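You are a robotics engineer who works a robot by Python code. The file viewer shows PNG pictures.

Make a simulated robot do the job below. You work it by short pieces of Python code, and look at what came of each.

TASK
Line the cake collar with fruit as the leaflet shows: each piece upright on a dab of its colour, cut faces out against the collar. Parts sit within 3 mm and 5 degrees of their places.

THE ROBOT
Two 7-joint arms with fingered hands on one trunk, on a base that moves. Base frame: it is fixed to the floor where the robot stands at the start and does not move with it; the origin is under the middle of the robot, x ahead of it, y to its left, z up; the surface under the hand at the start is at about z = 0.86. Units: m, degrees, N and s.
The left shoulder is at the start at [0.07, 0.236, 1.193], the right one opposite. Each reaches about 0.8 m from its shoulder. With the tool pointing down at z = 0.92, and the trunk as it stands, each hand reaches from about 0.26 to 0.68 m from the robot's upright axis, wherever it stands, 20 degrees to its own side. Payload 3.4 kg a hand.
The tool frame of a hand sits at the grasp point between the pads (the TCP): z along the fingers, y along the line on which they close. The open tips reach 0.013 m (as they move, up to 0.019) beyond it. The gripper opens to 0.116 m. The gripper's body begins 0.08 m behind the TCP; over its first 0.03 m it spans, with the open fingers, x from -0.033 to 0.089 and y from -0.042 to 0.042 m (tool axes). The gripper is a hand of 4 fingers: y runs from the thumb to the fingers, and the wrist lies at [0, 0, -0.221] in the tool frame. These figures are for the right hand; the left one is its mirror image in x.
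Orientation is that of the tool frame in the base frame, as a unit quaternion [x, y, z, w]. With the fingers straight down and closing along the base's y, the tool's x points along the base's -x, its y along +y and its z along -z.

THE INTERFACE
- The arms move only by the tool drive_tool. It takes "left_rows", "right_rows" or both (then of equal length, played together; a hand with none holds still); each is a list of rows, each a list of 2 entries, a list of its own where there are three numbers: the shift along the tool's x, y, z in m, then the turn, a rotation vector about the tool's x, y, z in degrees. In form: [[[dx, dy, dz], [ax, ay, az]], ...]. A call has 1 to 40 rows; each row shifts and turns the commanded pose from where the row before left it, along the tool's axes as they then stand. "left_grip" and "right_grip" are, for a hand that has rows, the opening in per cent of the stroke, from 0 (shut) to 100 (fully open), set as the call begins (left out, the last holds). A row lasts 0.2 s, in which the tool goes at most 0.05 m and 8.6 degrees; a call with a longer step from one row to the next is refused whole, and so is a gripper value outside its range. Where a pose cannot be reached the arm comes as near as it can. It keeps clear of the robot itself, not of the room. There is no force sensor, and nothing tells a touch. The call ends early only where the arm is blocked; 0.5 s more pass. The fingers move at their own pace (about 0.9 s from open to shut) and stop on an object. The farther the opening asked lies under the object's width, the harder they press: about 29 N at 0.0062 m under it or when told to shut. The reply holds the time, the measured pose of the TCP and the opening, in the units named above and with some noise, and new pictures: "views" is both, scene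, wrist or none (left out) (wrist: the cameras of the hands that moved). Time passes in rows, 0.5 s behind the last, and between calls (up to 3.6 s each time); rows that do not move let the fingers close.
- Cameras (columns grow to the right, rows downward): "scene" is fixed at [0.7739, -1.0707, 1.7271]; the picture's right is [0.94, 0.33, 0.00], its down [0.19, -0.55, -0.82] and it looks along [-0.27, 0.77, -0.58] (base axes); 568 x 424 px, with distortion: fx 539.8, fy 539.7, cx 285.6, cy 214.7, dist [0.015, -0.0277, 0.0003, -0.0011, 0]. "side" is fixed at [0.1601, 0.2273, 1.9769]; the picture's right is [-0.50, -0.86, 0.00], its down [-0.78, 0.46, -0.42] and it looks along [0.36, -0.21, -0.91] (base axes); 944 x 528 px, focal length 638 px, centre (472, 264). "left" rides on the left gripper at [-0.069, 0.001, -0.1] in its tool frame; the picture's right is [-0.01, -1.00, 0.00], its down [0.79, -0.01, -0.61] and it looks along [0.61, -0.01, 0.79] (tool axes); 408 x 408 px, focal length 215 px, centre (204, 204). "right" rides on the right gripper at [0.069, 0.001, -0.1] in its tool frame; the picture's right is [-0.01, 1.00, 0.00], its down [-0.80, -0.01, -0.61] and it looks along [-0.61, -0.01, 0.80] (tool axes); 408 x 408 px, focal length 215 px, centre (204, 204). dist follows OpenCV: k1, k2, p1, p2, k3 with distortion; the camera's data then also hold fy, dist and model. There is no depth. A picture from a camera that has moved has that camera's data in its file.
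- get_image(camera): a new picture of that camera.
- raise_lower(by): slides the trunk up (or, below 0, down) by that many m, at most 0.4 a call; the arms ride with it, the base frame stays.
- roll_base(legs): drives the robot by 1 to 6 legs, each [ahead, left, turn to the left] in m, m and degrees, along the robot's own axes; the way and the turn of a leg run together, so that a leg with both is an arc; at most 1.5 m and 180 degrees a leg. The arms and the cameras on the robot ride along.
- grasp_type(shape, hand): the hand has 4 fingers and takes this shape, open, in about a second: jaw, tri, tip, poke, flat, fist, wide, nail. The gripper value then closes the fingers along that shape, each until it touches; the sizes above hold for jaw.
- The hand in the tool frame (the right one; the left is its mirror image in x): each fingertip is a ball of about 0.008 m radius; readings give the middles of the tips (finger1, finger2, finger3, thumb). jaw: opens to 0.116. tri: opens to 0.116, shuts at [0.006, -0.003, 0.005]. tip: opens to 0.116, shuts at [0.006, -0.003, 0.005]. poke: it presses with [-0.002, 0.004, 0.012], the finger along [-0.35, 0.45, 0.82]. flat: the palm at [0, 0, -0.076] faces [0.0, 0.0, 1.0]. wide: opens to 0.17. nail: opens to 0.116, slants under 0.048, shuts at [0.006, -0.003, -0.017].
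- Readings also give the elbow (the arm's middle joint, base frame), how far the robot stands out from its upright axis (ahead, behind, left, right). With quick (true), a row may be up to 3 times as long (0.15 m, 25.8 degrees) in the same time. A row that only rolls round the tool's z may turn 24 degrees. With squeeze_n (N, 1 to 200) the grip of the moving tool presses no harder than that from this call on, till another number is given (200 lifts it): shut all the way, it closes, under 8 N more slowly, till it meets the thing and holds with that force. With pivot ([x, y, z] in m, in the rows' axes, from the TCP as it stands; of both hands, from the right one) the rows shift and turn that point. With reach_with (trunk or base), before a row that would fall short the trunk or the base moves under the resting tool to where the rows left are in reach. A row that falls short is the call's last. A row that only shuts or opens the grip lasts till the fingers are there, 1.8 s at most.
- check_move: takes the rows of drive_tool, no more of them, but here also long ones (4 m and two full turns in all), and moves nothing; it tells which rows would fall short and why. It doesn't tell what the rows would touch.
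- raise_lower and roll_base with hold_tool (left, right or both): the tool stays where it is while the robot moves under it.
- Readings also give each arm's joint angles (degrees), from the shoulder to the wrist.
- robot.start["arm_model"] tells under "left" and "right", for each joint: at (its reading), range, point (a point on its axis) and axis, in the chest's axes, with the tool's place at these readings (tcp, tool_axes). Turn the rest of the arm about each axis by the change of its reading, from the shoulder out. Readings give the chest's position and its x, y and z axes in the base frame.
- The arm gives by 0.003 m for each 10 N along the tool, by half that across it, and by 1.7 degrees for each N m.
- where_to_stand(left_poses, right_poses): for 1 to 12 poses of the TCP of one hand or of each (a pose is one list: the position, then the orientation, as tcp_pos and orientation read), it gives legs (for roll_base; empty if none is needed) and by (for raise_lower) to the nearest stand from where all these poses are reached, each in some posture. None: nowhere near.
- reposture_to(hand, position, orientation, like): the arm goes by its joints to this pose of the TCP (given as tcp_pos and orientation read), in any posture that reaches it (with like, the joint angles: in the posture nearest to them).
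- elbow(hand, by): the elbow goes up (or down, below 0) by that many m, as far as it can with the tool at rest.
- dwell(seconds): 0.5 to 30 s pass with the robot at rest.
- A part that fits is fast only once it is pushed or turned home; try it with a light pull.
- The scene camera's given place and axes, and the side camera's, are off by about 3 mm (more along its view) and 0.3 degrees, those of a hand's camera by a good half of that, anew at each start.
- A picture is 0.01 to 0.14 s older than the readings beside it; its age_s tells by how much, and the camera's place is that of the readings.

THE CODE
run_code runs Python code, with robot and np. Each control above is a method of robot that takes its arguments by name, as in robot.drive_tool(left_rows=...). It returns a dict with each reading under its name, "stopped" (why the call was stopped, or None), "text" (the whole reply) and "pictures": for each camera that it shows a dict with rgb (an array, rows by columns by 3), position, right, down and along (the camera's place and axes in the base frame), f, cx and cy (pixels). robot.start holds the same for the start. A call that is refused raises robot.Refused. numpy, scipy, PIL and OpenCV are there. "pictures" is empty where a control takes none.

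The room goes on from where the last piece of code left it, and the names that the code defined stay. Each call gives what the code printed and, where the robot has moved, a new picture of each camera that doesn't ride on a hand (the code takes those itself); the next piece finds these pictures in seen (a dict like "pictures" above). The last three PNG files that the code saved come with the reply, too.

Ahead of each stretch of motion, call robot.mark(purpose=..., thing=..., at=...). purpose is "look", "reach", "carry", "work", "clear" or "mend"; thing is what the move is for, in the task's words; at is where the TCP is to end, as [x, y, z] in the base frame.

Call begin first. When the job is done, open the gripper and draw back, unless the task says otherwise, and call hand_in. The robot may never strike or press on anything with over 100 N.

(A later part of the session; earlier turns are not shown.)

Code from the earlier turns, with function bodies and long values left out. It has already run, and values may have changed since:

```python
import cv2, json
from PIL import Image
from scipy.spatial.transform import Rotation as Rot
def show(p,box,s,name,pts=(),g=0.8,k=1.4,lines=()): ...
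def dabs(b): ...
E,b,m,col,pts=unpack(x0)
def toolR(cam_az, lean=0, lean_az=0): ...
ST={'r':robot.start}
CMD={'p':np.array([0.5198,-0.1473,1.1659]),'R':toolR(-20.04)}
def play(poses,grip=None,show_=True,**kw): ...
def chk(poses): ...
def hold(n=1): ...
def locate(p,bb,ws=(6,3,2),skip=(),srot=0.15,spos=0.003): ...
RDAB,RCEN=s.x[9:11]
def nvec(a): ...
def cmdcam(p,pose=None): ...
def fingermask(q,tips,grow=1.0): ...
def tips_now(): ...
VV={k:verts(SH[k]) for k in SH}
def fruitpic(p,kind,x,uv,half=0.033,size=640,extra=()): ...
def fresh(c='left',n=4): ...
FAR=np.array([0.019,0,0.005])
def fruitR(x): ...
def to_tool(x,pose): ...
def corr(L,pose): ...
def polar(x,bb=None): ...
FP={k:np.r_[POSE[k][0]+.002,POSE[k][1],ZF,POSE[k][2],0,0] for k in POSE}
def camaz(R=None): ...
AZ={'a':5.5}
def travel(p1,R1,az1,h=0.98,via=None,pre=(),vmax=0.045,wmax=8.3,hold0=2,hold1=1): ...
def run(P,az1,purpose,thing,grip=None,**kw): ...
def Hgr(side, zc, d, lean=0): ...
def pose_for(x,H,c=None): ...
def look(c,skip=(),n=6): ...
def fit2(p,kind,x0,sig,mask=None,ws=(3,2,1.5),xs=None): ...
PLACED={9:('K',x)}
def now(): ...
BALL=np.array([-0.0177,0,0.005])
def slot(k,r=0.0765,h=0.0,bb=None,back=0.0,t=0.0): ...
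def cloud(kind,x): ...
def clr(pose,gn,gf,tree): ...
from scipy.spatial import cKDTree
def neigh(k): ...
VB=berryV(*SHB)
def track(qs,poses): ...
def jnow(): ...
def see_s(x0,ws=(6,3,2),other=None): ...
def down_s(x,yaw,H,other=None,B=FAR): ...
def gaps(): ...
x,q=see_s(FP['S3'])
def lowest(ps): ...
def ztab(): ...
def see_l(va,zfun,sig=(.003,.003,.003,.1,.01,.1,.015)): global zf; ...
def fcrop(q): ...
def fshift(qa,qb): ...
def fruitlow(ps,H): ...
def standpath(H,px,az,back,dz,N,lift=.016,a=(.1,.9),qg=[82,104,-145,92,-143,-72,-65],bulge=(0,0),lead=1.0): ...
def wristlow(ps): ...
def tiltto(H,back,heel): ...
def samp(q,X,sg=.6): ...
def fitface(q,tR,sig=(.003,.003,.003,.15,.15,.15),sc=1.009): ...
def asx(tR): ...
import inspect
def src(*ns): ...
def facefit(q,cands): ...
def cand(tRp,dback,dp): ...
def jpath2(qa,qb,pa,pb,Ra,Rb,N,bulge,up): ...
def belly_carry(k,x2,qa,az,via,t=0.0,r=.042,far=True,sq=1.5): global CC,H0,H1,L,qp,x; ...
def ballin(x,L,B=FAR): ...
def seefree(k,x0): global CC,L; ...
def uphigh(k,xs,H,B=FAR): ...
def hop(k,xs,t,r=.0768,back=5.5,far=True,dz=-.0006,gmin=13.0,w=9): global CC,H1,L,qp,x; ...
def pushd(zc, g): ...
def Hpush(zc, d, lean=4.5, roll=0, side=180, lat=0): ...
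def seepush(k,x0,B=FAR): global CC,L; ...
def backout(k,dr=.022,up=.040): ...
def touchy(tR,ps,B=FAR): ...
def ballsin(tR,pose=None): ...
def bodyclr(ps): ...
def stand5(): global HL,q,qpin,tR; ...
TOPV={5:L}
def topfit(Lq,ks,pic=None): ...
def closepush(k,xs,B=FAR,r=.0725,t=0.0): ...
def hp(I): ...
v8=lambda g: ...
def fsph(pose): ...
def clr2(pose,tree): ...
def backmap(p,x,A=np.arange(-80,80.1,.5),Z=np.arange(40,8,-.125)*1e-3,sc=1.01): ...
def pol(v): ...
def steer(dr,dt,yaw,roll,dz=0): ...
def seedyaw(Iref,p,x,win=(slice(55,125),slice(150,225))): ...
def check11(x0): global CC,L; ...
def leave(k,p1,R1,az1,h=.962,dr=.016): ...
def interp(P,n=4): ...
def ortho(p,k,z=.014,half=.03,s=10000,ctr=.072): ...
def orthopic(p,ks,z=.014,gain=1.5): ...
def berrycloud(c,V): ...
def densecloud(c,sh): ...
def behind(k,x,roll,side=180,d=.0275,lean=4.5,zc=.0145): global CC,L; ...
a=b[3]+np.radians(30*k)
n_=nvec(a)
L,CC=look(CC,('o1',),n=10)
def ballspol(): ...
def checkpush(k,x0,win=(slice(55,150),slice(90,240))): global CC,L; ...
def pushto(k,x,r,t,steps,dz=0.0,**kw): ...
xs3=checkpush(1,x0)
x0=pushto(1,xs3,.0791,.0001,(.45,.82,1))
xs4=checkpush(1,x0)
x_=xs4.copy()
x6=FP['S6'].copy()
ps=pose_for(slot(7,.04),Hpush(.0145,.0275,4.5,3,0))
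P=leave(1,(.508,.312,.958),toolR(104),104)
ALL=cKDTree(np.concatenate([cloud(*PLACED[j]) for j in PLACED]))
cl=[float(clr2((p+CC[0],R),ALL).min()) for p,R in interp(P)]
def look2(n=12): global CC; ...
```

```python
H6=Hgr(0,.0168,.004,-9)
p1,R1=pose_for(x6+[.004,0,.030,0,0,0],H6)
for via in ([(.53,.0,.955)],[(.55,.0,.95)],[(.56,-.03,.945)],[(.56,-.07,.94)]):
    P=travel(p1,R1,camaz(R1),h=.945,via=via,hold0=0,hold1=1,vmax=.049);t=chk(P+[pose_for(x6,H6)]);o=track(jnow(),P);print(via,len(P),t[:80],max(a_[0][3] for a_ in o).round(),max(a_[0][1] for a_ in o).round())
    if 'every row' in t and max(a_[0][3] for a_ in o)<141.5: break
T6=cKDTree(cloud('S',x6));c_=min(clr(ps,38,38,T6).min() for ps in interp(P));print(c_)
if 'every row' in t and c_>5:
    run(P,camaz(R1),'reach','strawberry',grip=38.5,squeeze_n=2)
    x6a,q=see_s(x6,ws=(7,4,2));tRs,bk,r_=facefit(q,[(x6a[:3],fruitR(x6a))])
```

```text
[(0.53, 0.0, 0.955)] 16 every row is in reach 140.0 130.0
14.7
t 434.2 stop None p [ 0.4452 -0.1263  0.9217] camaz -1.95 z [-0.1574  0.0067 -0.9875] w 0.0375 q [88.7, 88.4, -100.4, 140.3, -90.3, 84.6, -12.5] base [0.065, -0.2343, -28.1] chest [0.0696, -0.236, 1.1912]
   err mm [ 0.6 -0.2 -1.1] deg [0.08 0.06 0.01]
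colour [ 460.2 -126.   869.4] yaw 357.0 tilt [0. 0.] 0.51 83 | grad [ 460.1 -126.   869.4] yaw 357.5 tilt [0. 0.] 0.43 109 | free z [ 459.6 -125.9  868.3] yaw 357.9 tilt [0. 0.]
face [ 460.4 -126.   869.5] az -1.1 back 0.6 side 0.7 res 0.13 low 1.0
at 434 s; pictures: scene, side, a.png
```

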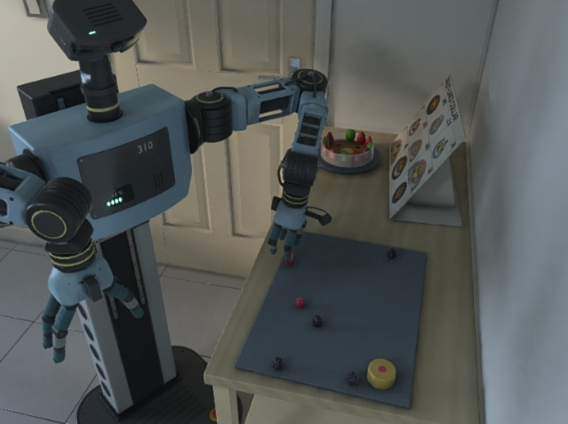

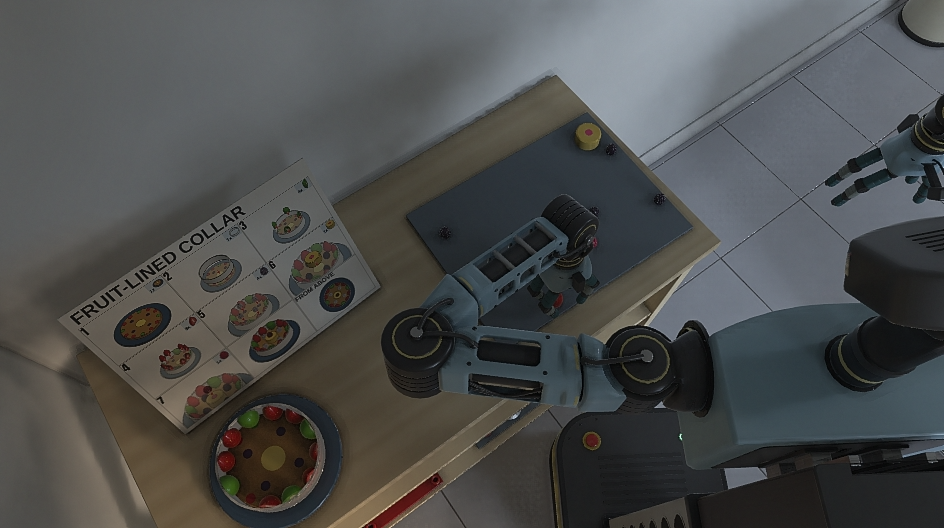

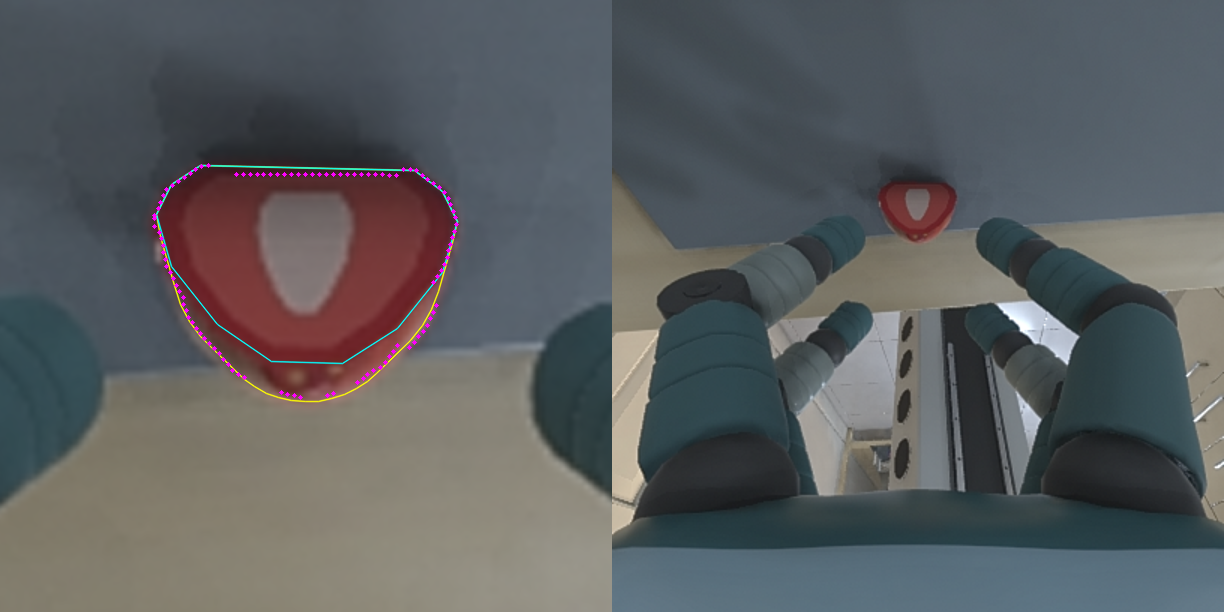

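```python
H6=Hgr(0,.0165,.0046,-9)
x6b=x6a.copy();x6b[0]=.4603;x6b[2]=.8690
x6c,qa_=down_s(x6b,358.3,H6,B=BALL);tRs,bk,r_=facefit(qa_,[(x6c[:3],fruitR(x6c))])
T=np.array(tips_now())[:,:3];print([(tRs[1].T@(CMD['p']+CMD['R']@T[j]-tRs[0])*1000).round(1) for j in (0,3)])
```

```text
t 435.4 stop None p [ 0.4387 -0.1258  0.8929] camaz -1.95 z [-0.1593  0.0067 -0.9872] w 0.0375 q [84.7, 87.7, -103.1, 139.7, -95.5, 80.2, -12.1] base [0.065, -0.2343, -28.1] chest [0.0698, -0.2361, 1.1912]
   err mm [-0.3 -0.5 -0.3] deg [ 0.07  0.17 -0.26]
colour [ 459.3 -126.   868.6] yaw 358.4 tilt [0. 0.] 0.73 113 | grad [ 459.2 -125.6  868.6] yaw 359.3 tilt [0. 0.] 0.41 147 | free z [ 459.6 -125.6  869.4] yaw 359.4 tilt [0. 0.]
ball in fruit [-3.5 -0.2 16.9]
face [ 459.3 -126.2  868.4] az -1.0 back 0.3 side 0.6 res 0.11 low -0.0
[array([-1.8, 26.9, 17.4]), array([ -3.6, -27.6,  17.2])]
at 435 s; pictures: scene, side, a.png
```

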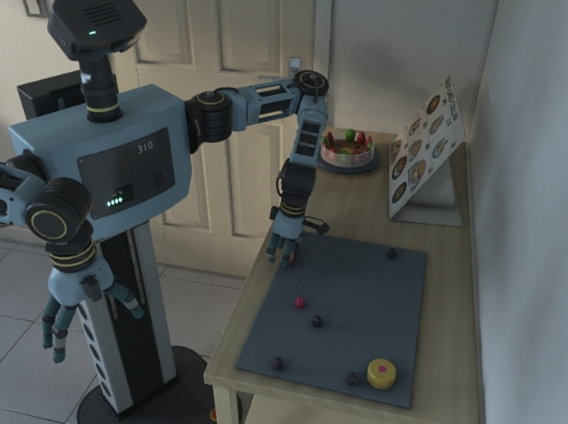

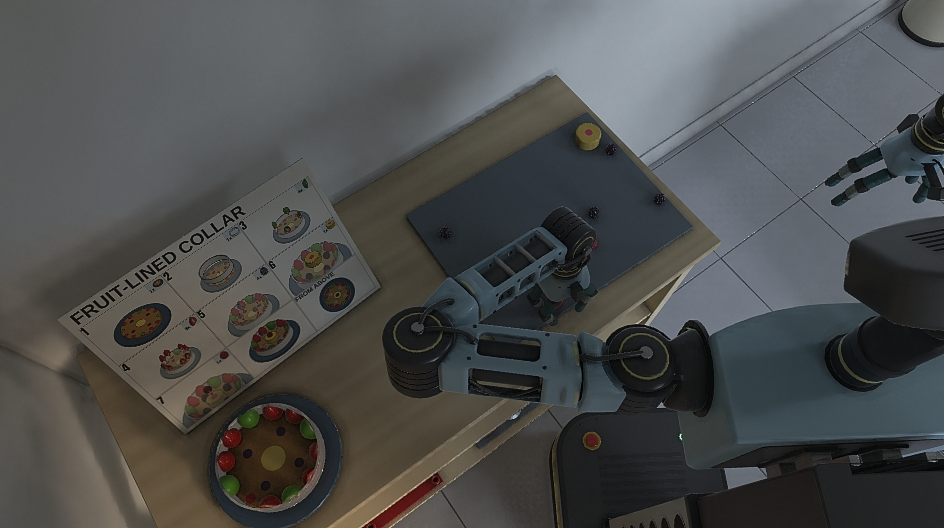

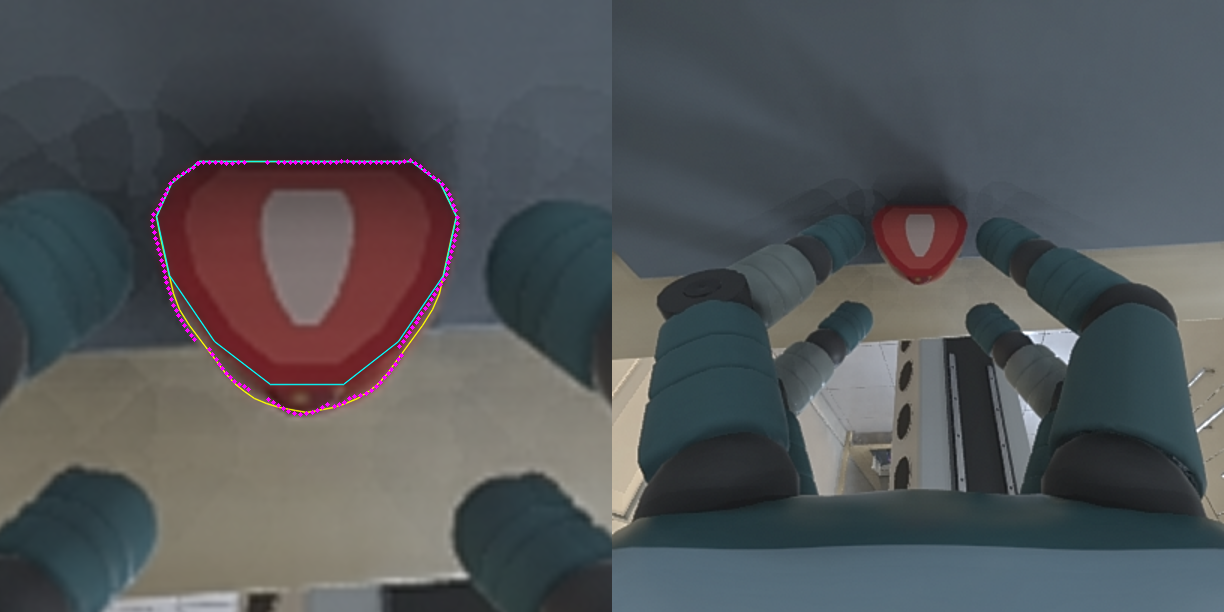

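```python
exec(inspect.getsource(belly_carry).replace('sq=1.5):','sq=1.5,h=.976):').replace('h=.976,via=via','h=h,via=via'))
x6c[3]=np.radians(358.8);H0=to_tool(x6c,now());CC=(np.array([-.0008,0,.0035]),Rot.from_rotvec(np.radians([0,-.1,-.15])).as_matrix())
p1,R1=pose_for(slot(7,.039,.036),H0,CC);print(p1,clr(pose_for(slot(7,.039,0),H0),37,37,neigh(7)))
via6=[(0.525,-0.03,0.965),(0.475,0.30,0.978),(p1[0]+.002,p1[1]-.012,0.976)]
P=travel(p1,R1,camaz(R1)%360,h=.92,via=via6,vmax=.049);t=chk(P+[pose_for(slot(7,.039,0),H0,CC),pose_for(slot(7,.039,0,back=-5),H0,CC)]);o=track(jnow(),P);print(len(P),t[:100],max(a_[0][3] for a_ in o).round(),max(a_[0][1] for a_ in o).round(),o[-1][0].round())
cl=min(ALL.query((VV['S']@H0[1].T+H0[0])@R.T+p+CC[0])[0].min() for p,R in interp(P));print('fruit clearance',cl*1000,[(p*1000).round(0).tolist() for p,_ in P])
if 'every row' in t and cl>.008: belly_carry(7,x6c,qa_,125,via6,t=0.0,r=.039,far=False,sq=2,h=.92)
```

```text
[0.4463 0.4467 0.9454] [ 7.1  6.7 22.4 24. ]
20 every row is in reach 140.0 134.0 [ 96. 118. -94.  37. -84.  91. -18.]
fruit clearance 23.79137430328681 [[439.0, -125.0, 900.0], [444.0, -120.0, 916.0], [462.0, -100.0, 931.0], [486.0, -73.0, 945.0], [505.0, -43.0, 955.0], [514.0, -7.0, 963.0], [514.0, 31.0, 967.0], [510.0, 68.0, 969.0], [504.0, 106.0, 970.0], [499.0, 143.0, 972.0], [493.0, 181.0, 973.0], [487.0, 218.0, 975.0], [482.0, 256.0, 976.0], [475.0, 293.0, 977.0], [469.0, 330.0, 977.0], [462.0, 368.0, 977.0], [454.0, 405.0, 975.0], [448.0, 434.0, 967.0], [447.0, 444.0, 951.0], [446.0, 447.0, 945.0]]
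t 436.6 stop None p [ 0.4387 -0.1258  0.893 ] camaz -1.95 z [-0.1574  0.0067 -0.9875] w 0.0254 q [84.7, 87.7, -103.1, 139.8, -95.5, 80.2, -12.1] base [0.065, -0.2343, -28.1] chest [0.0697, -0.2361, 1.1912]
   err mm [-0.3 -0.5 -0.2] deg [ 0.07  0.05 -0.26]
pinch (np.float64(27.2), np.float64(20.9))
slip px [ 0.17 -0.33] ncc 0.78
slip px [0. 0.] ncc 0.81
lifted (np.float64(27.2), np.float64(20.9))
t 442.1 stop None p [0.4473 0.4475 0.9466] camaz 124.83 z [ 0.085  -0.1299 -0.9879] w 0.0246 q [99.5, 118.2, -93.9, 36.1, -87.8, 91.9, -19.0] base [0.065, -0.2343, -28.1] chest [0.0695, -0.2349, 1.1938]
   err mm [1.  0.8 1.2] deg [-0.11  0.25 -0.3 ]
corr [-1.2 -0.5  3.1] [-0.26  0.   -0.32] rms 0.33 7
o7 r 38.8 t 0.6 h 35.5 dyaw -0.2 tilt out 0.2 side -0.2 -> o7 r 39.1 t -0.0 h 35.1 dyaw 1.1 tilt out 1.3 side 0.5 0.13 88
slip px [ 0.5  -0.83] ncc 0.80
(np.float64(27.3), np.float64(19.8))
[-23.8   0.2  21.2] [-24.2  -0.5  21.6]
t 443.3 stop None p [0.4471 0.4465 0.9127] camaz 124.09 z [ 0.0701 -0.1231 -0.9899] w 0.0245 q [105.1, 117.0, -102.8, 33.6, -87.0, 88.1, -20.7] base [0.065, -0.2343, -28.1] chest [0.0696, -0.235, 1.1938]
   err mm [0.6 0.4 2.6] deg [-0.18 -0.17  0.02]
corr [-0.96 -0.19  3.63] [-0.29  0.08 -0.18] rms 0.23 5
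o7 r 39.1 t -0.3 h 0.7 dyaw 0.1 tilt out 0.2 side -0.2 -> o7 r 40.1 t -0.0 h 1.5 dyaw -1.2 tilt out -1.6 side -0.7 0.11
(np.float64(27.3), np.float64(19.8))
at 443 s; pictures: scene, side, a.png, b.png
```

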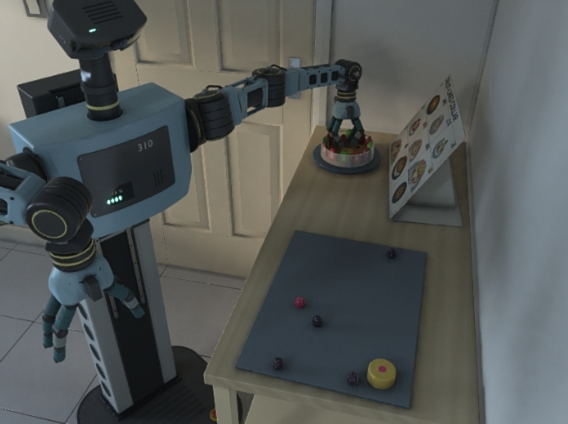

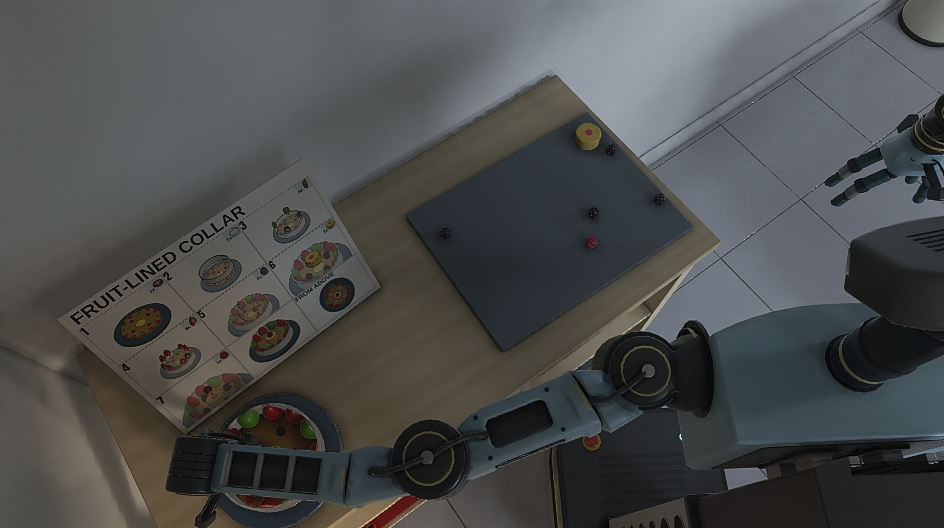

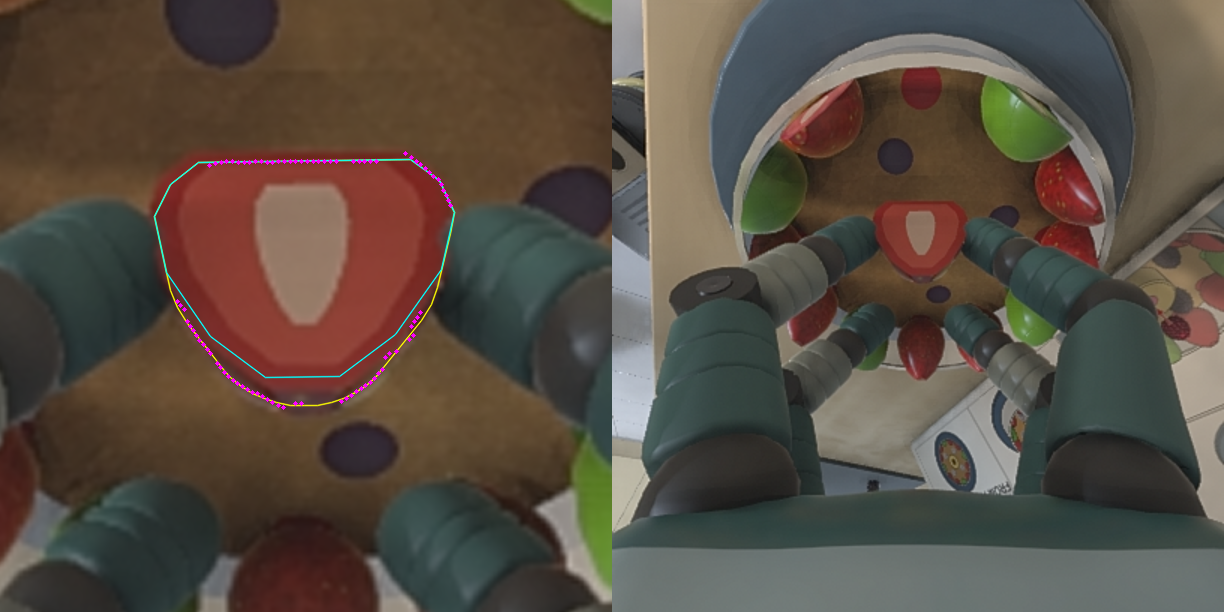

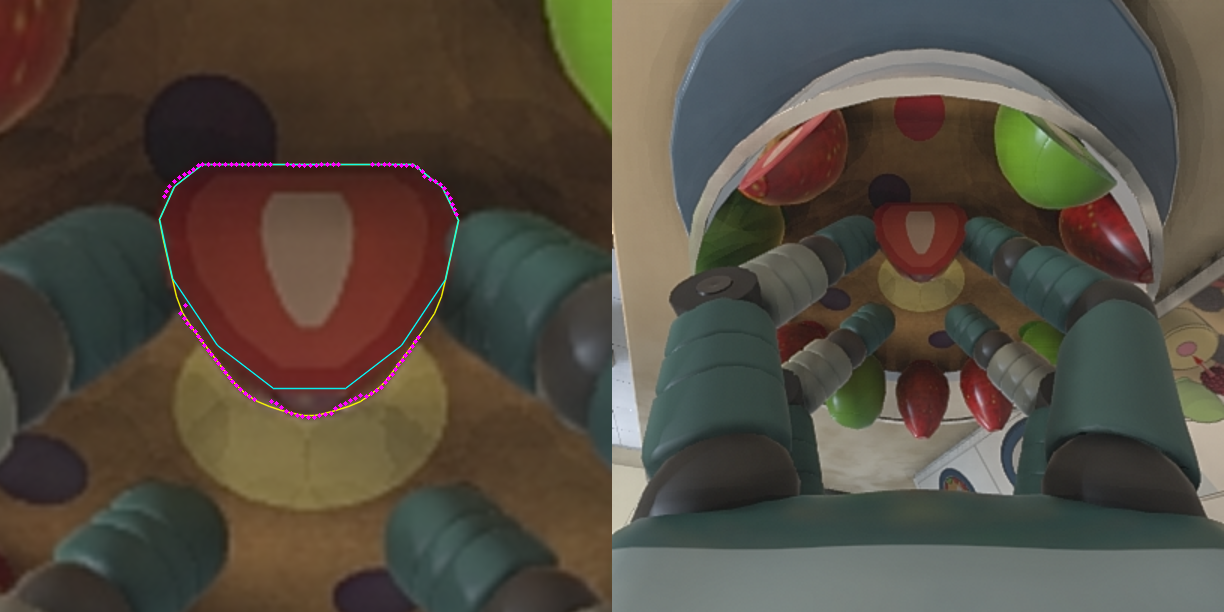

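```python
k=7;a=b[3]+np.radians(30*k);n_=nvec(a);t_=np.array([-n_[1],n_[0],0]);JB=(0,3)
xs=behind(7,x,2.5,side=0,d=.0275)
def facepol(L,x0):
    x0=x0.copy();x0[4:]=0;tR,r_=fitface(L,(x0[:3],fruitR(x0)),sig=(.003,.003,.0002,.01,.01,.15));xx=asx(tR);print('face',polar(xx),'res %.2f'%r_);return xx
xf=facepol(L,xs)
if -ballin(xf,L,BALL)[0]>25.5:
    robot.mark(purpose='reach',thing='strawberry',at=[float(v) for v in CMD['p']]);play(hold(1),grip=1/1.16,squeeze_n=4)
    L,CC=look(CC,('o7',),n=10);print(np.array(tips_now())[:,:3]*1000,*ballspol());xf=facepol(L,xf)
    Image.fromarray(np.hstack([fruitpic(L,'S',xf,[],size=612),show(L,(0,0,408,408),1.5,None)])).save('a.png')
```

```text
(np.float64(38.3), np.float64(35.8))
corr [-1.27  0.5   4.05] [-0.35  0.13 -0.05] rms 0.37 6
upright o7 r 39.7 t -0.5 h 0.0 dyaw -1.2 tilt out -0.0 side 0.0 0.29 118
free z  o7 r 41.0 t -0.0 h 2.1 dyaw -1.1 tilt out 0.0 side 0.0 0.27
[-4.   0.3 18.4]
[4.6, 7.3, 11.1, 14.1] [7.9, 8.9, 12.1, 9.2]
t 445.6 stop None p [0.4619 0.426  0.9033] camaz 125.80 z [-0.0142  0.0948 -0.9954] w 0.0355 q [98.4, 126.5, -102.5, 64.0, -97.0, 80.2, 2.5] base [0.065, -0.2343, -28.1] chest [0.0693, -0.2336, 1.192]
   err mm [ 0.5 -0.5  0.8] deg [0.32 0.22 0.1 ]
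corr [-1.02 -0.56  3.56] [-0.19  0.11 -0.22] rms 0.42 7
upright o7 r 39.5 t -0.4 h 0.0 dyaw -0.9 tilt out -0.0 side 0.0 0.21 116
free z  o7 r 39.9 t 0.2 h 2.8 dyaw -1.1 tilt out -0.0 side 0.0 0.18
ball [-28.2  -0.2  14.2]
face o7 r 39.8 t -0.5 h -3.1 dyaw -1.2 tilt out -0.5 side 0.9 res 0.21
t 447.5 stop None p [0.4619 0.426  0.9032] camaz 125.64 z [-0.0114  0.0913 -0.9958] w 0.0001 q [98.5, 126.5, -102.5, 63.8, -96.9, 80.3, 2.3] base [0.065, -0.2343, -28.1] chest [0.0692, -0.2335, 1.192]
   err mm [ 0.5 -0.5  0.7] deg [ 0.12  0.08 -0.06]
corr [-1.16 -0.57  3.83] [-0.19  0.11 -0.16] rms 0.26 4
[[-19.3   7.4   6.1]
 [ 18.6   5.    4.8]
 [ 19.2  -7.8   4.8]
 [-17.9  -5.8   4.5]] [13.1  7.3 13.2] [11.5 -5.8 15.2]
face o7 r 40.1 t -0.2 h -1.2 dyaw -1.1 tilt out -0.5 side 0.8 res 0.20
at 448 s; pictures: scene, side, a.png
```

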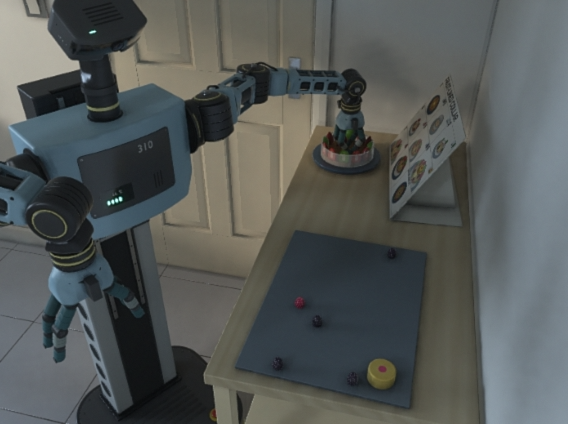

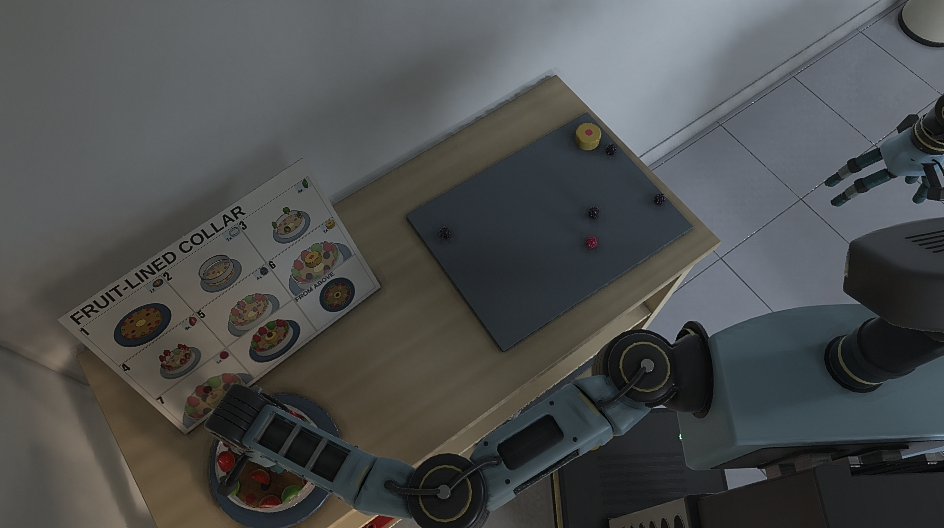

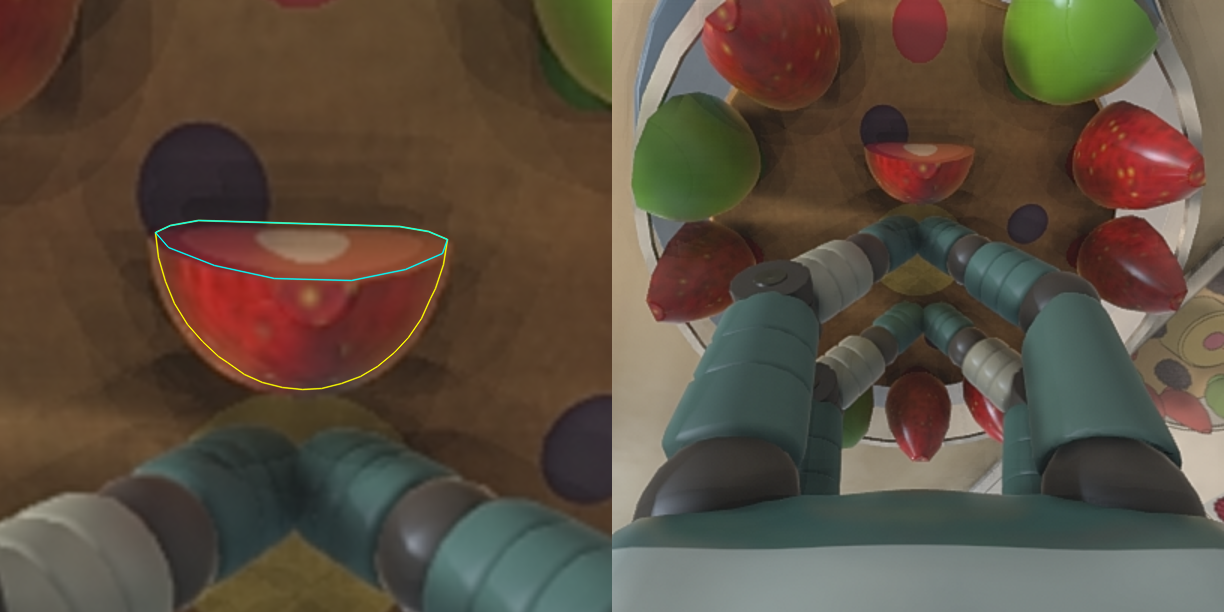

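```python
def check7(x0):
    global L,CC
    L,CC=look(CC,('o7',),n=12);m=fingermask(L,tips_now(),1)
    xa,rms,uv=fit2(L,'S',x0,(.003,.003,.0001,.06,.001,.001),m,ws=(5,2.5,1.5));print('upright',polar(xa),round(rms,2),len(uv),'balls',*ballspol())
    Image.fromarray(np.hstack([fruitpic(L,'S',xa,uv,size=612),show(L,(0,0,408,408),1.5,None)])).save('a.png');Image.fromarray(orthopic(L,(8,7,6))).save('b.png');return xa
p0,R0=now();pa=p0+n_*.0036-t_*.0011
run([(p0+n_*.0018-t_*.0009,R0),(pa,R0)]+[(pa+n_*s+t_*.0004*s/.031,R0) for s in (.002,.007,.014,.021,.027,.031)],AZ['a'],'work','strawberry',squeeze_n=1.5)
xs2=check7(slot(7,.070,0))
```

```text
t 451.9 stop None p [0.4418 0.4556 0.903 ] camaz 125.64 z [-0.0114  0.0913 -0.9958] w 0.0001 q [98.7, 125.0, -102.8, 55.0, -95.3, 79.5, -5.1] base [0.065, -0.2343, -28.1] chest [0.0692, -0.2334, 1.192]
   err mm [-0.1  0.5  0.5] deg [ 0.12  0.08 -0.06]
corr [-2.41  1.    5.67] [-0.17  0.16 -0.16] rms 0.65 3
upright o7 r 70.8 t 0.4 h 0.0 dyaw -3.5 tilt out -0.0 side 0.0 0.21 88 balls [49.1  6.2 16.2] [48.5 -6.7 17.1]
at 452 s; pictures: scene, side, a.png, b.png
```

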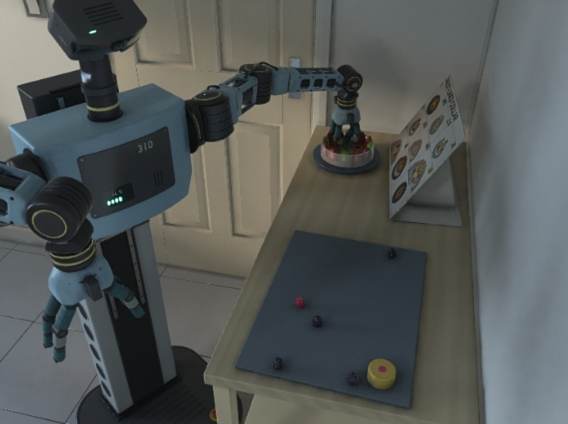

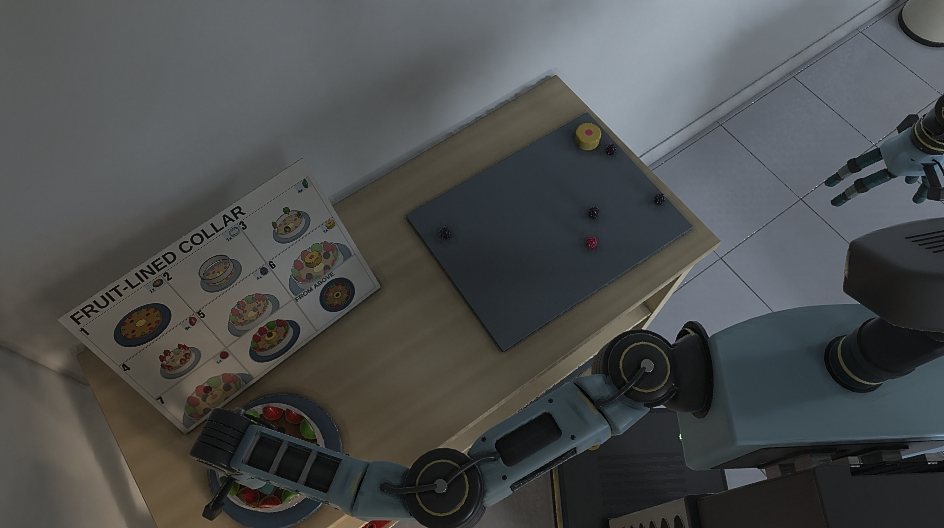

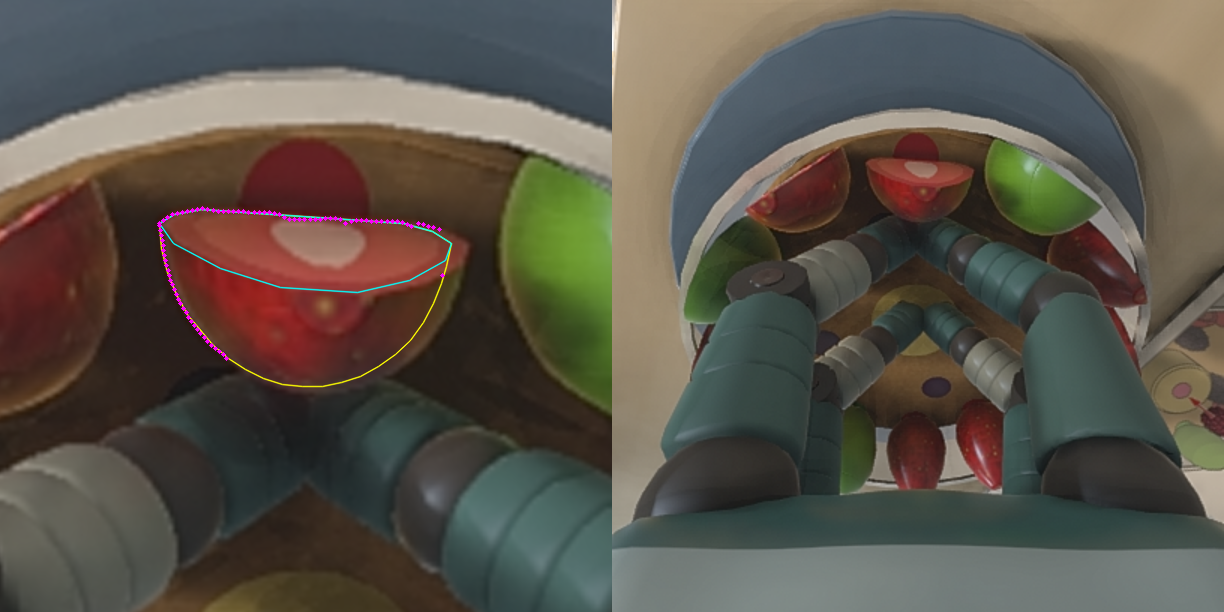

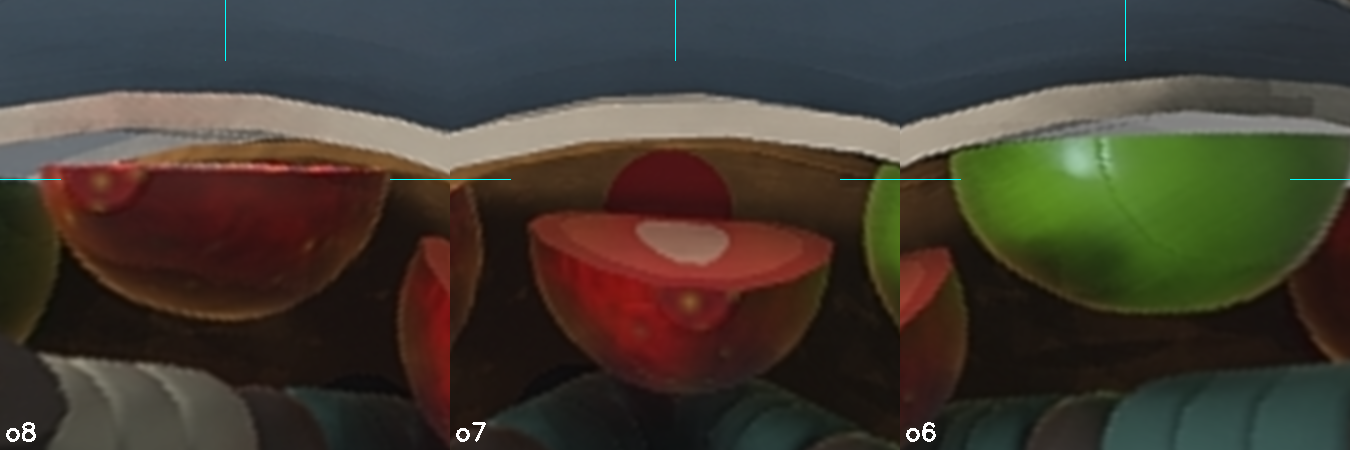

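```python
def fixed(c,n=12): return cmdcam(fresh('left',n),(CMD['p']+c[0],c[1]@CMD['R']))
CC=(np.array([-.0017,.0004,.0037]),Rot.from_rotvec(np.radians([-.19,.11,-.16])).as_matrix())
def rings(Lq,k):
    ims=[]
    for z in (0,.012):
        I=np.ascontiguousarray(np.uint8((ortho(Lq,k,z,.03,11000)*1.7).clip(0,255)));f=lambda r,t:(int((.03-t)*11000),int((.03-(r-.072))*11000))
        if z==0: cv2.circle(I,f(.06875,0),int(RDAB*11000),(0,255,255),1,cv2.LINE_AA)
        else:
            for r in np.arange(.068,.0801,.001):
                for t in (-.021,.021): cv2.line(I,f(r,t-.002),f(r,t+.002),(0,255,255) if abs(r-.077)>1e-4 else (255,255,0),1)
            for t in (-.01635,.01635): cv2.line(I,f(.081,t),f(.084,t),(0,255,255),1)
        ims.append(I)
    return np.hstack(ims)
L=fixed(CC);Image.fromarray(rings(L,7)).save('a.png');print(ballspol(),RDAB)
L2,info,ob=locate(L,b,spos=0.0008,srot=0.1);print([k_ for k_,_ in ob],info['rms'],corr(L2,now())[0]*1000)
```

```text
(array([48.2,  5.9, 14.2]), array([47.6, -6.9, 15.1])) 0.007771754689542396
['c', 'o2', 'o7', 'b0'] 0.36759430832340856 [-0.3835 -1.2684  2.7314]
at 452 s; pictures: a.png
```

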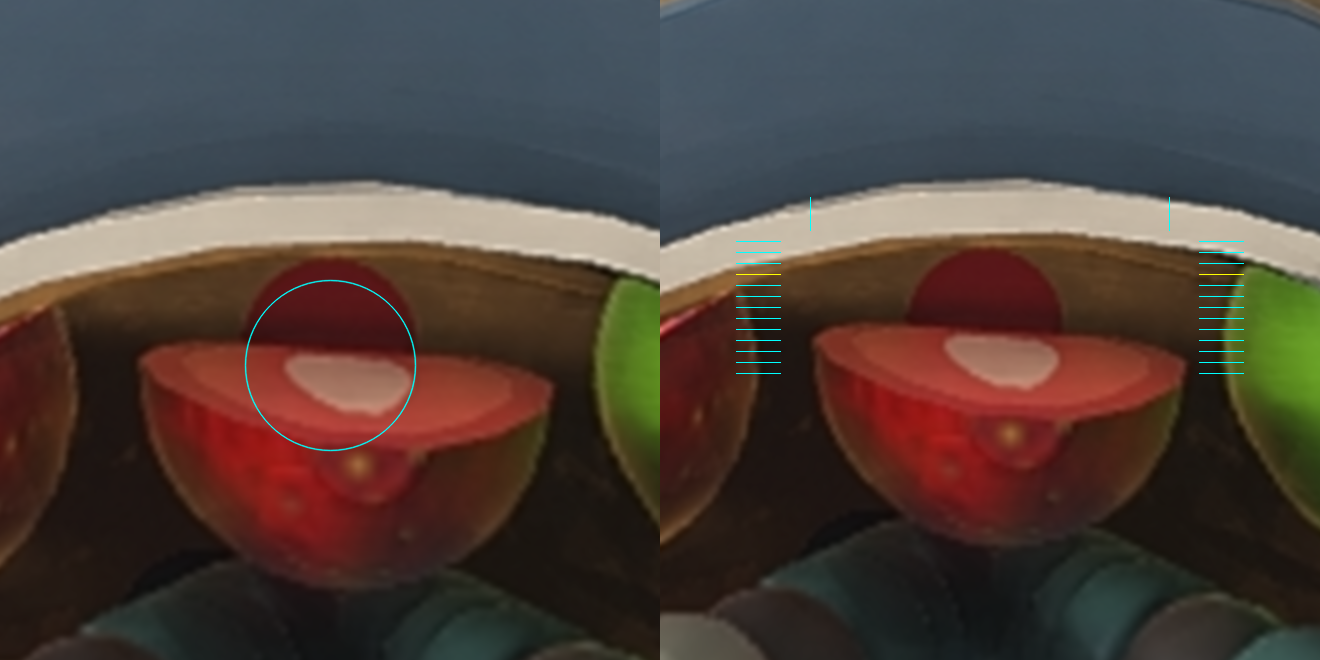

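```python
CC=corr(L2,now());Bp=np.array([-.0185,.0008,.005])
P=[steer(.0087*s,-.0002*s,3.5*l,0,0) for s,l in ((.25,.35),(.6,.8),(.88,1),(1,1))]
print(clr2((P[-1][0]+CC[0],P[-1][1]),neigh(7)))
run(P,AZ['a']+3.5,'work','strawberry')
L=fixed(CC);L2,info,ob=locate(L,b,spos=0.001,srot=0.1);print([k_ for k_,_ in ob],info['rms'],corr(L2,now())[0]*1000,CC[0]*1000)
Image.fromarray(rings(L2,7)).save('a.png');Image.fromarray(orthopic(L2,(8,7,6))).save('b.png');Image.fromarray(show(L2,(0,0,408,408),2,None)).save('c.png')
```

```text
[ 4.2  1.2 25.9 24.6]
t 452.9 stop None p [0.4383 0.4629 0.9036] camaz 129.12 z [-0.0133  0.0882 -0.996 ] w 0.0001 q [99.0, 123.7, -103.0, 51.2, -94.7, 79.5, -4.2] base [0.065, -0.2343, -28.1] chest [0.0692, -0.2334, 1.192]
   err mm [ 0.4 -0.1  1.1] deg [-0.01 -0.13 -0.08]
['c', 'o2', 'b0'] 0.4938504187424424 [-1.0839 -0.1577  4.1326] [-0.3835 -1.2684  2.7314]
at 453 s; pictures: scene, side, a.png, b.png, c.png
```

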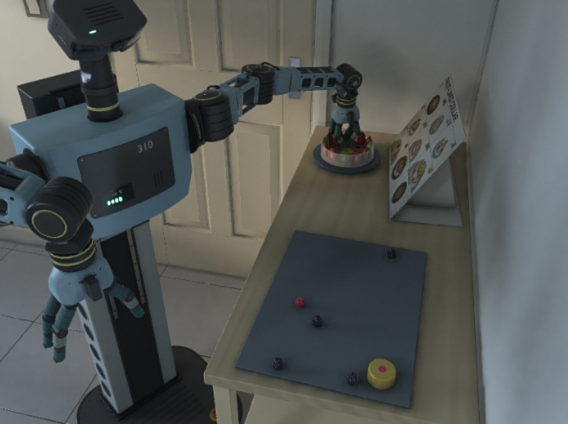

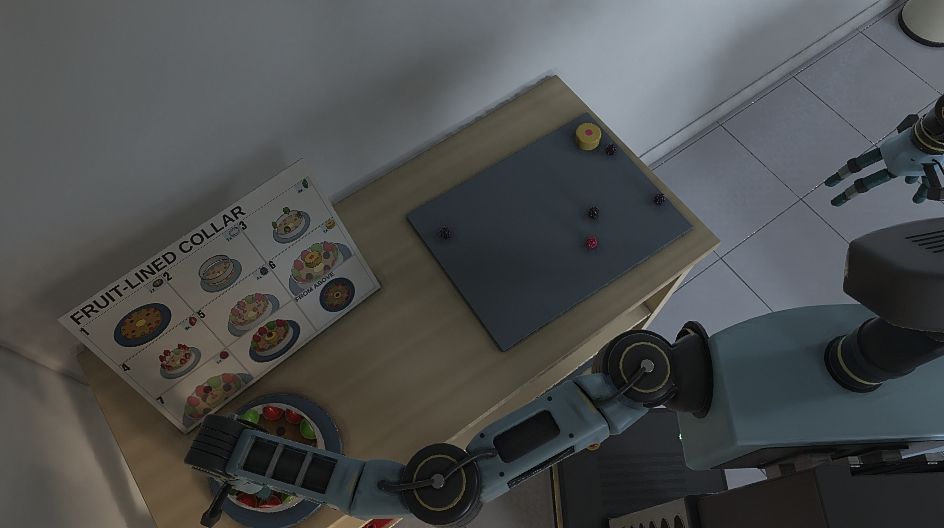

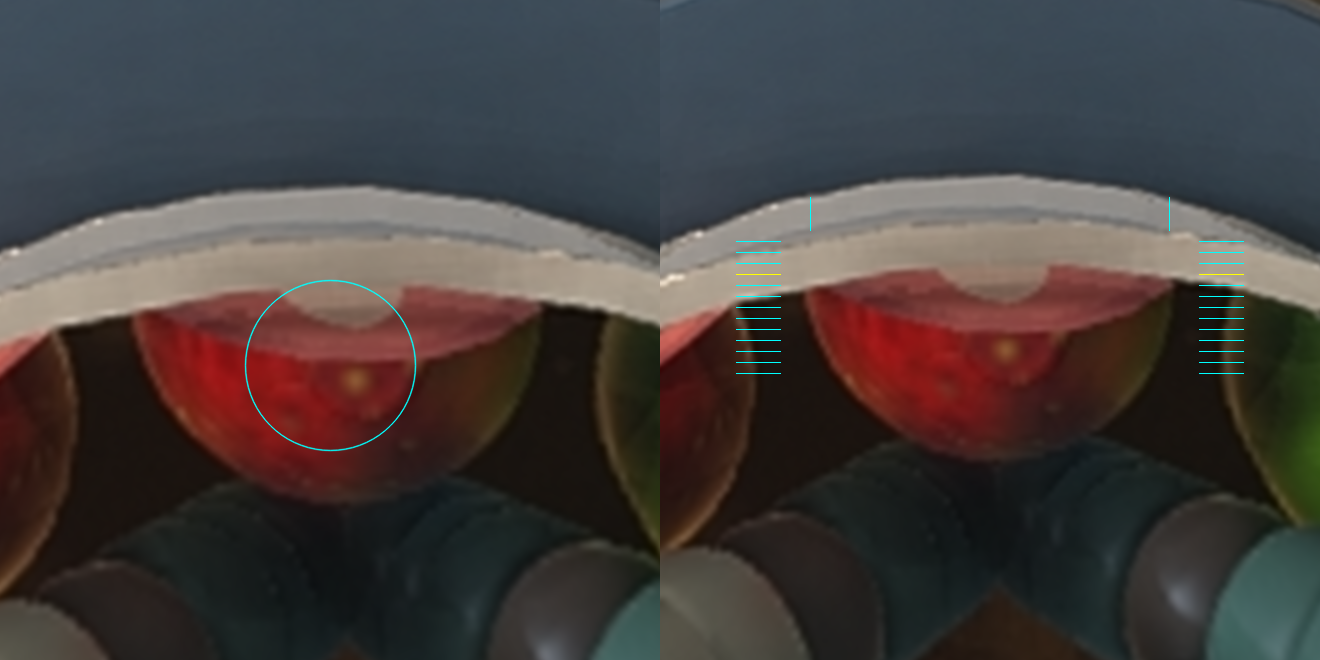

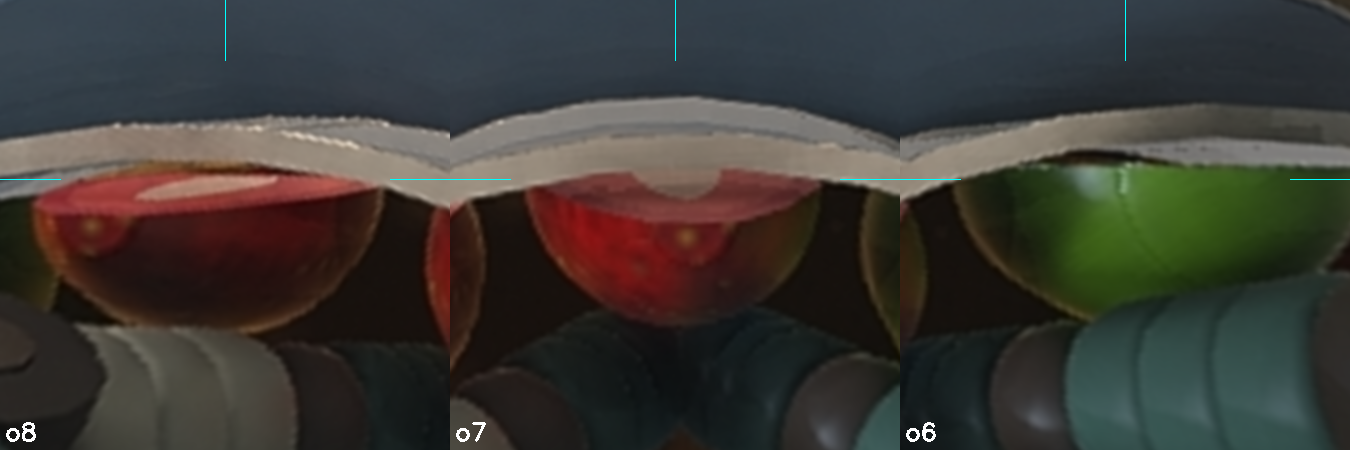

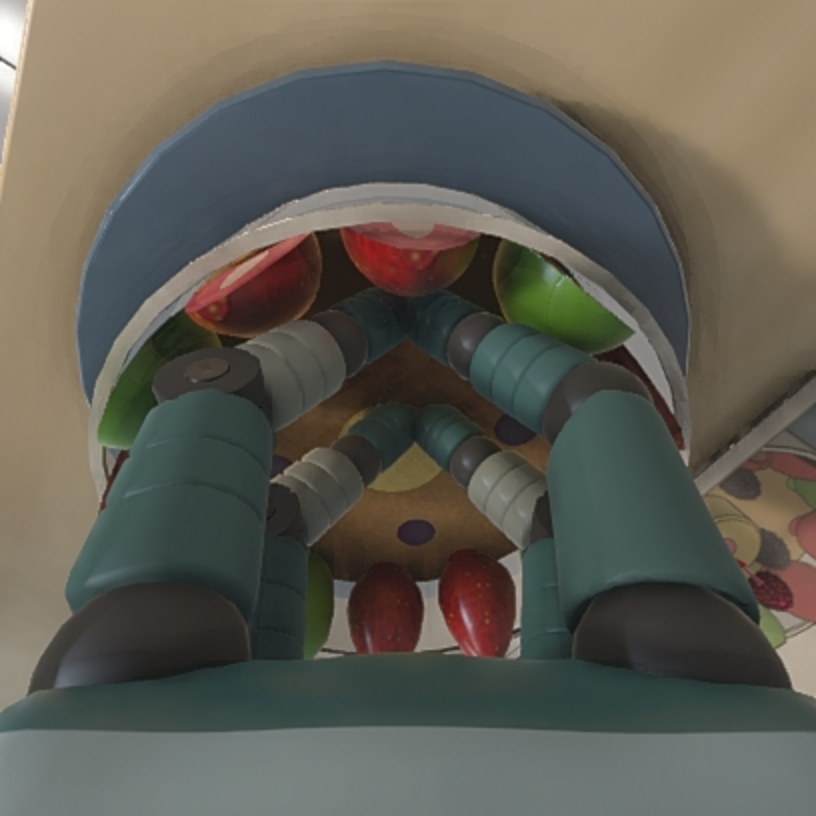

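```python
x_=slot(7,.0763,0);x_[3]+=np.radians(.8);PLACED[7]=('S',x_)
for k_,(r,t,dy) in {3:(78.3,.5,-.7),4:(77.8,.8,-1),5:(76.3,-.7,.7),6:(77.3,1.,-.8),8:(75.5,0,-1),2:(76.5,-.2,0),0:(75.9,.6,0),9:(76.2,0,.6),1:(76.8,0,-.5)}.items():
    xx=slot(k_,r*1e-3,0,t=t*1e-3);xx[3]+=np.radians(dy);PLACED[k_]=(PLACED[k_][0],xx)
RING=np.concatenate([cloud(*PLACED[j]) for j in range(12)]);TRING=cKDTree(RING)
D=dabs(b);print({k_:(np.array(v_)*1000).round(1) for k_,v_ in D.items() if k_[0] in 'bc'})
VBa=np.array(VB);print(VBa.shape,[(round(z*1000,1),round(float(np.linalg.norm(VBa[abs(VBa[:,2]-z)<1e-6][:,:2],axis=1).max()*1000),1)) for z in np.unique(VBa[:,2].round(6))])
def bcloud(c,V=VBa):
    zs=np.unique(V[:,2].round(6));rs=[np.linalg.norm(V[abs(V[:,2]-z)<1e-6][:,:2],axis=1).max() for z in zs];zz=np.linspace(0,zs[-1],40);o=[]
    for z,r in zip(zz,np.interp(zz,zs,rs)): o+=[[r*np.cos(a),r*np.sin(a),z] for a in np.linspace(0,2*np.pi,50,endpoint=False)]
    return np.array(o)+c
def bpose(c,caz,lean,B,zc=.013):
    # lean>0: wrist toward the spare pair; lean<0 lifts the spare pair
    R=toolR(caz,lean,caz if B is FAR else caz+180);return np.array(c)+[0,0,zc]-R@B,R
TBS={j:cKDTree(bcloud(np.array(D['b%d'%j]))) for j in range(4)}
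for j in (0,):
    az=np.degrees(b[3])+45+90*j
    for psi in (-20,-10,0,10,20):
        for lean in (2,-4,-10):
            ps=bpose(D['b%d'%j],az+180+psi,lean,FAR)
            print(j,psi,lean,'ring',clr(ps,27,27,TRING),'prev',clr(ps,27,27,TBS[(j-1)%4]).min(),'next',clr(ps,27,27,TBS[(j+1)%4]).min(),'opp',clr(ps,27,27,TBS[(j+2)%4]).min())
```

```text
{'c': array([456.5, 431.4, 888.2]), 'b0': array([490.2, 403.5, 888.2]), 'b1': array([484.3, 465.1, 888.2]), 'b2': array([422.7, 459.3, 888.2]), 'b3': array([428.6, 397.7, 888.2])}
(392, 3) [(np.float64(0.0), 5.7), (np.float64(1.7), 7.4), (np.float64(3.8), 8.8), (np.float64(6.3), 9.8), (np.float64(9.0), 10.5), (np.float64(11.7), 10.7), (np.float64(14.5), 10.6), (np.float64(17.2), 10.0), (np.float64(19.7), 9.0), (np.float64(21.9), 7.7), (np.float64(23.7), 6.0), (np.float64(25.0), 4.1), (np.float64(25.9), 2.1), (np.float64(26.1), 0.1)]
0 -20 2 ring [32.9 10.1  8.  -1.1] prev 12.2 next 1.2 opp 27.5
0 -20 -4 ring [34.5 12.1  6.  -1.2] prev 13.8 next 1.8 opp 28.1
0 -20 -10 ring [35.9 12.1  4.  -1.9] prev 15.4 next 3.0 opp 28.9
0 -10 2 ring [27.6 14.   3.5  0.8] prev 6.1 next -0.5 opp 31.5
0 -10 -4 ring [28.9 16.4  2.   0.7] prev 7.9 next 1.2 opp 31.7
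0 -10 -10 ring [28.6 19.   0.5  0.7] prev 9.7 next 2.7 opp 32.5
0 0 2 ring [20.8 20.8  0.2  2.4] prev 1.2 next 1.2 opp 36.8
0 0 -4 ring [21.5 21.7 -0.7  1.5] prev 3.4 next 3.4 opp 37.0
0 0 -10 ring [22.6 22.9 -1.5  0.7] prev 5.4 next 5.4 opp 37.7
0 10 2 ring [13.7 27.1 -1.3  5.6] prev -0.5 next 6.1 opp 31.5
0 10 -4 ring [16.  28.9 -1.4  4.1] prev 1.2 next 7.9 opp 31.7
0 10 -10 ring [17.4 28.8 -1.4  2.6] prev 2.7 next 9.7 opp 32.5
0 20 2 ring [ 9.4 32.5 -0.9 10.2] prev 1.2 next 12.2 opp 27.5
0 20 -4 ring [10.6 34.  -1.   8.2] prev 1.8 next 13.8 opp 28.1
0 20 -10 ring [10.6 35.7 -1.8  6.2] prev 3.0 next 15.4 opp 28.9
at 453 s; pictures: none, as the robot has not moved
```

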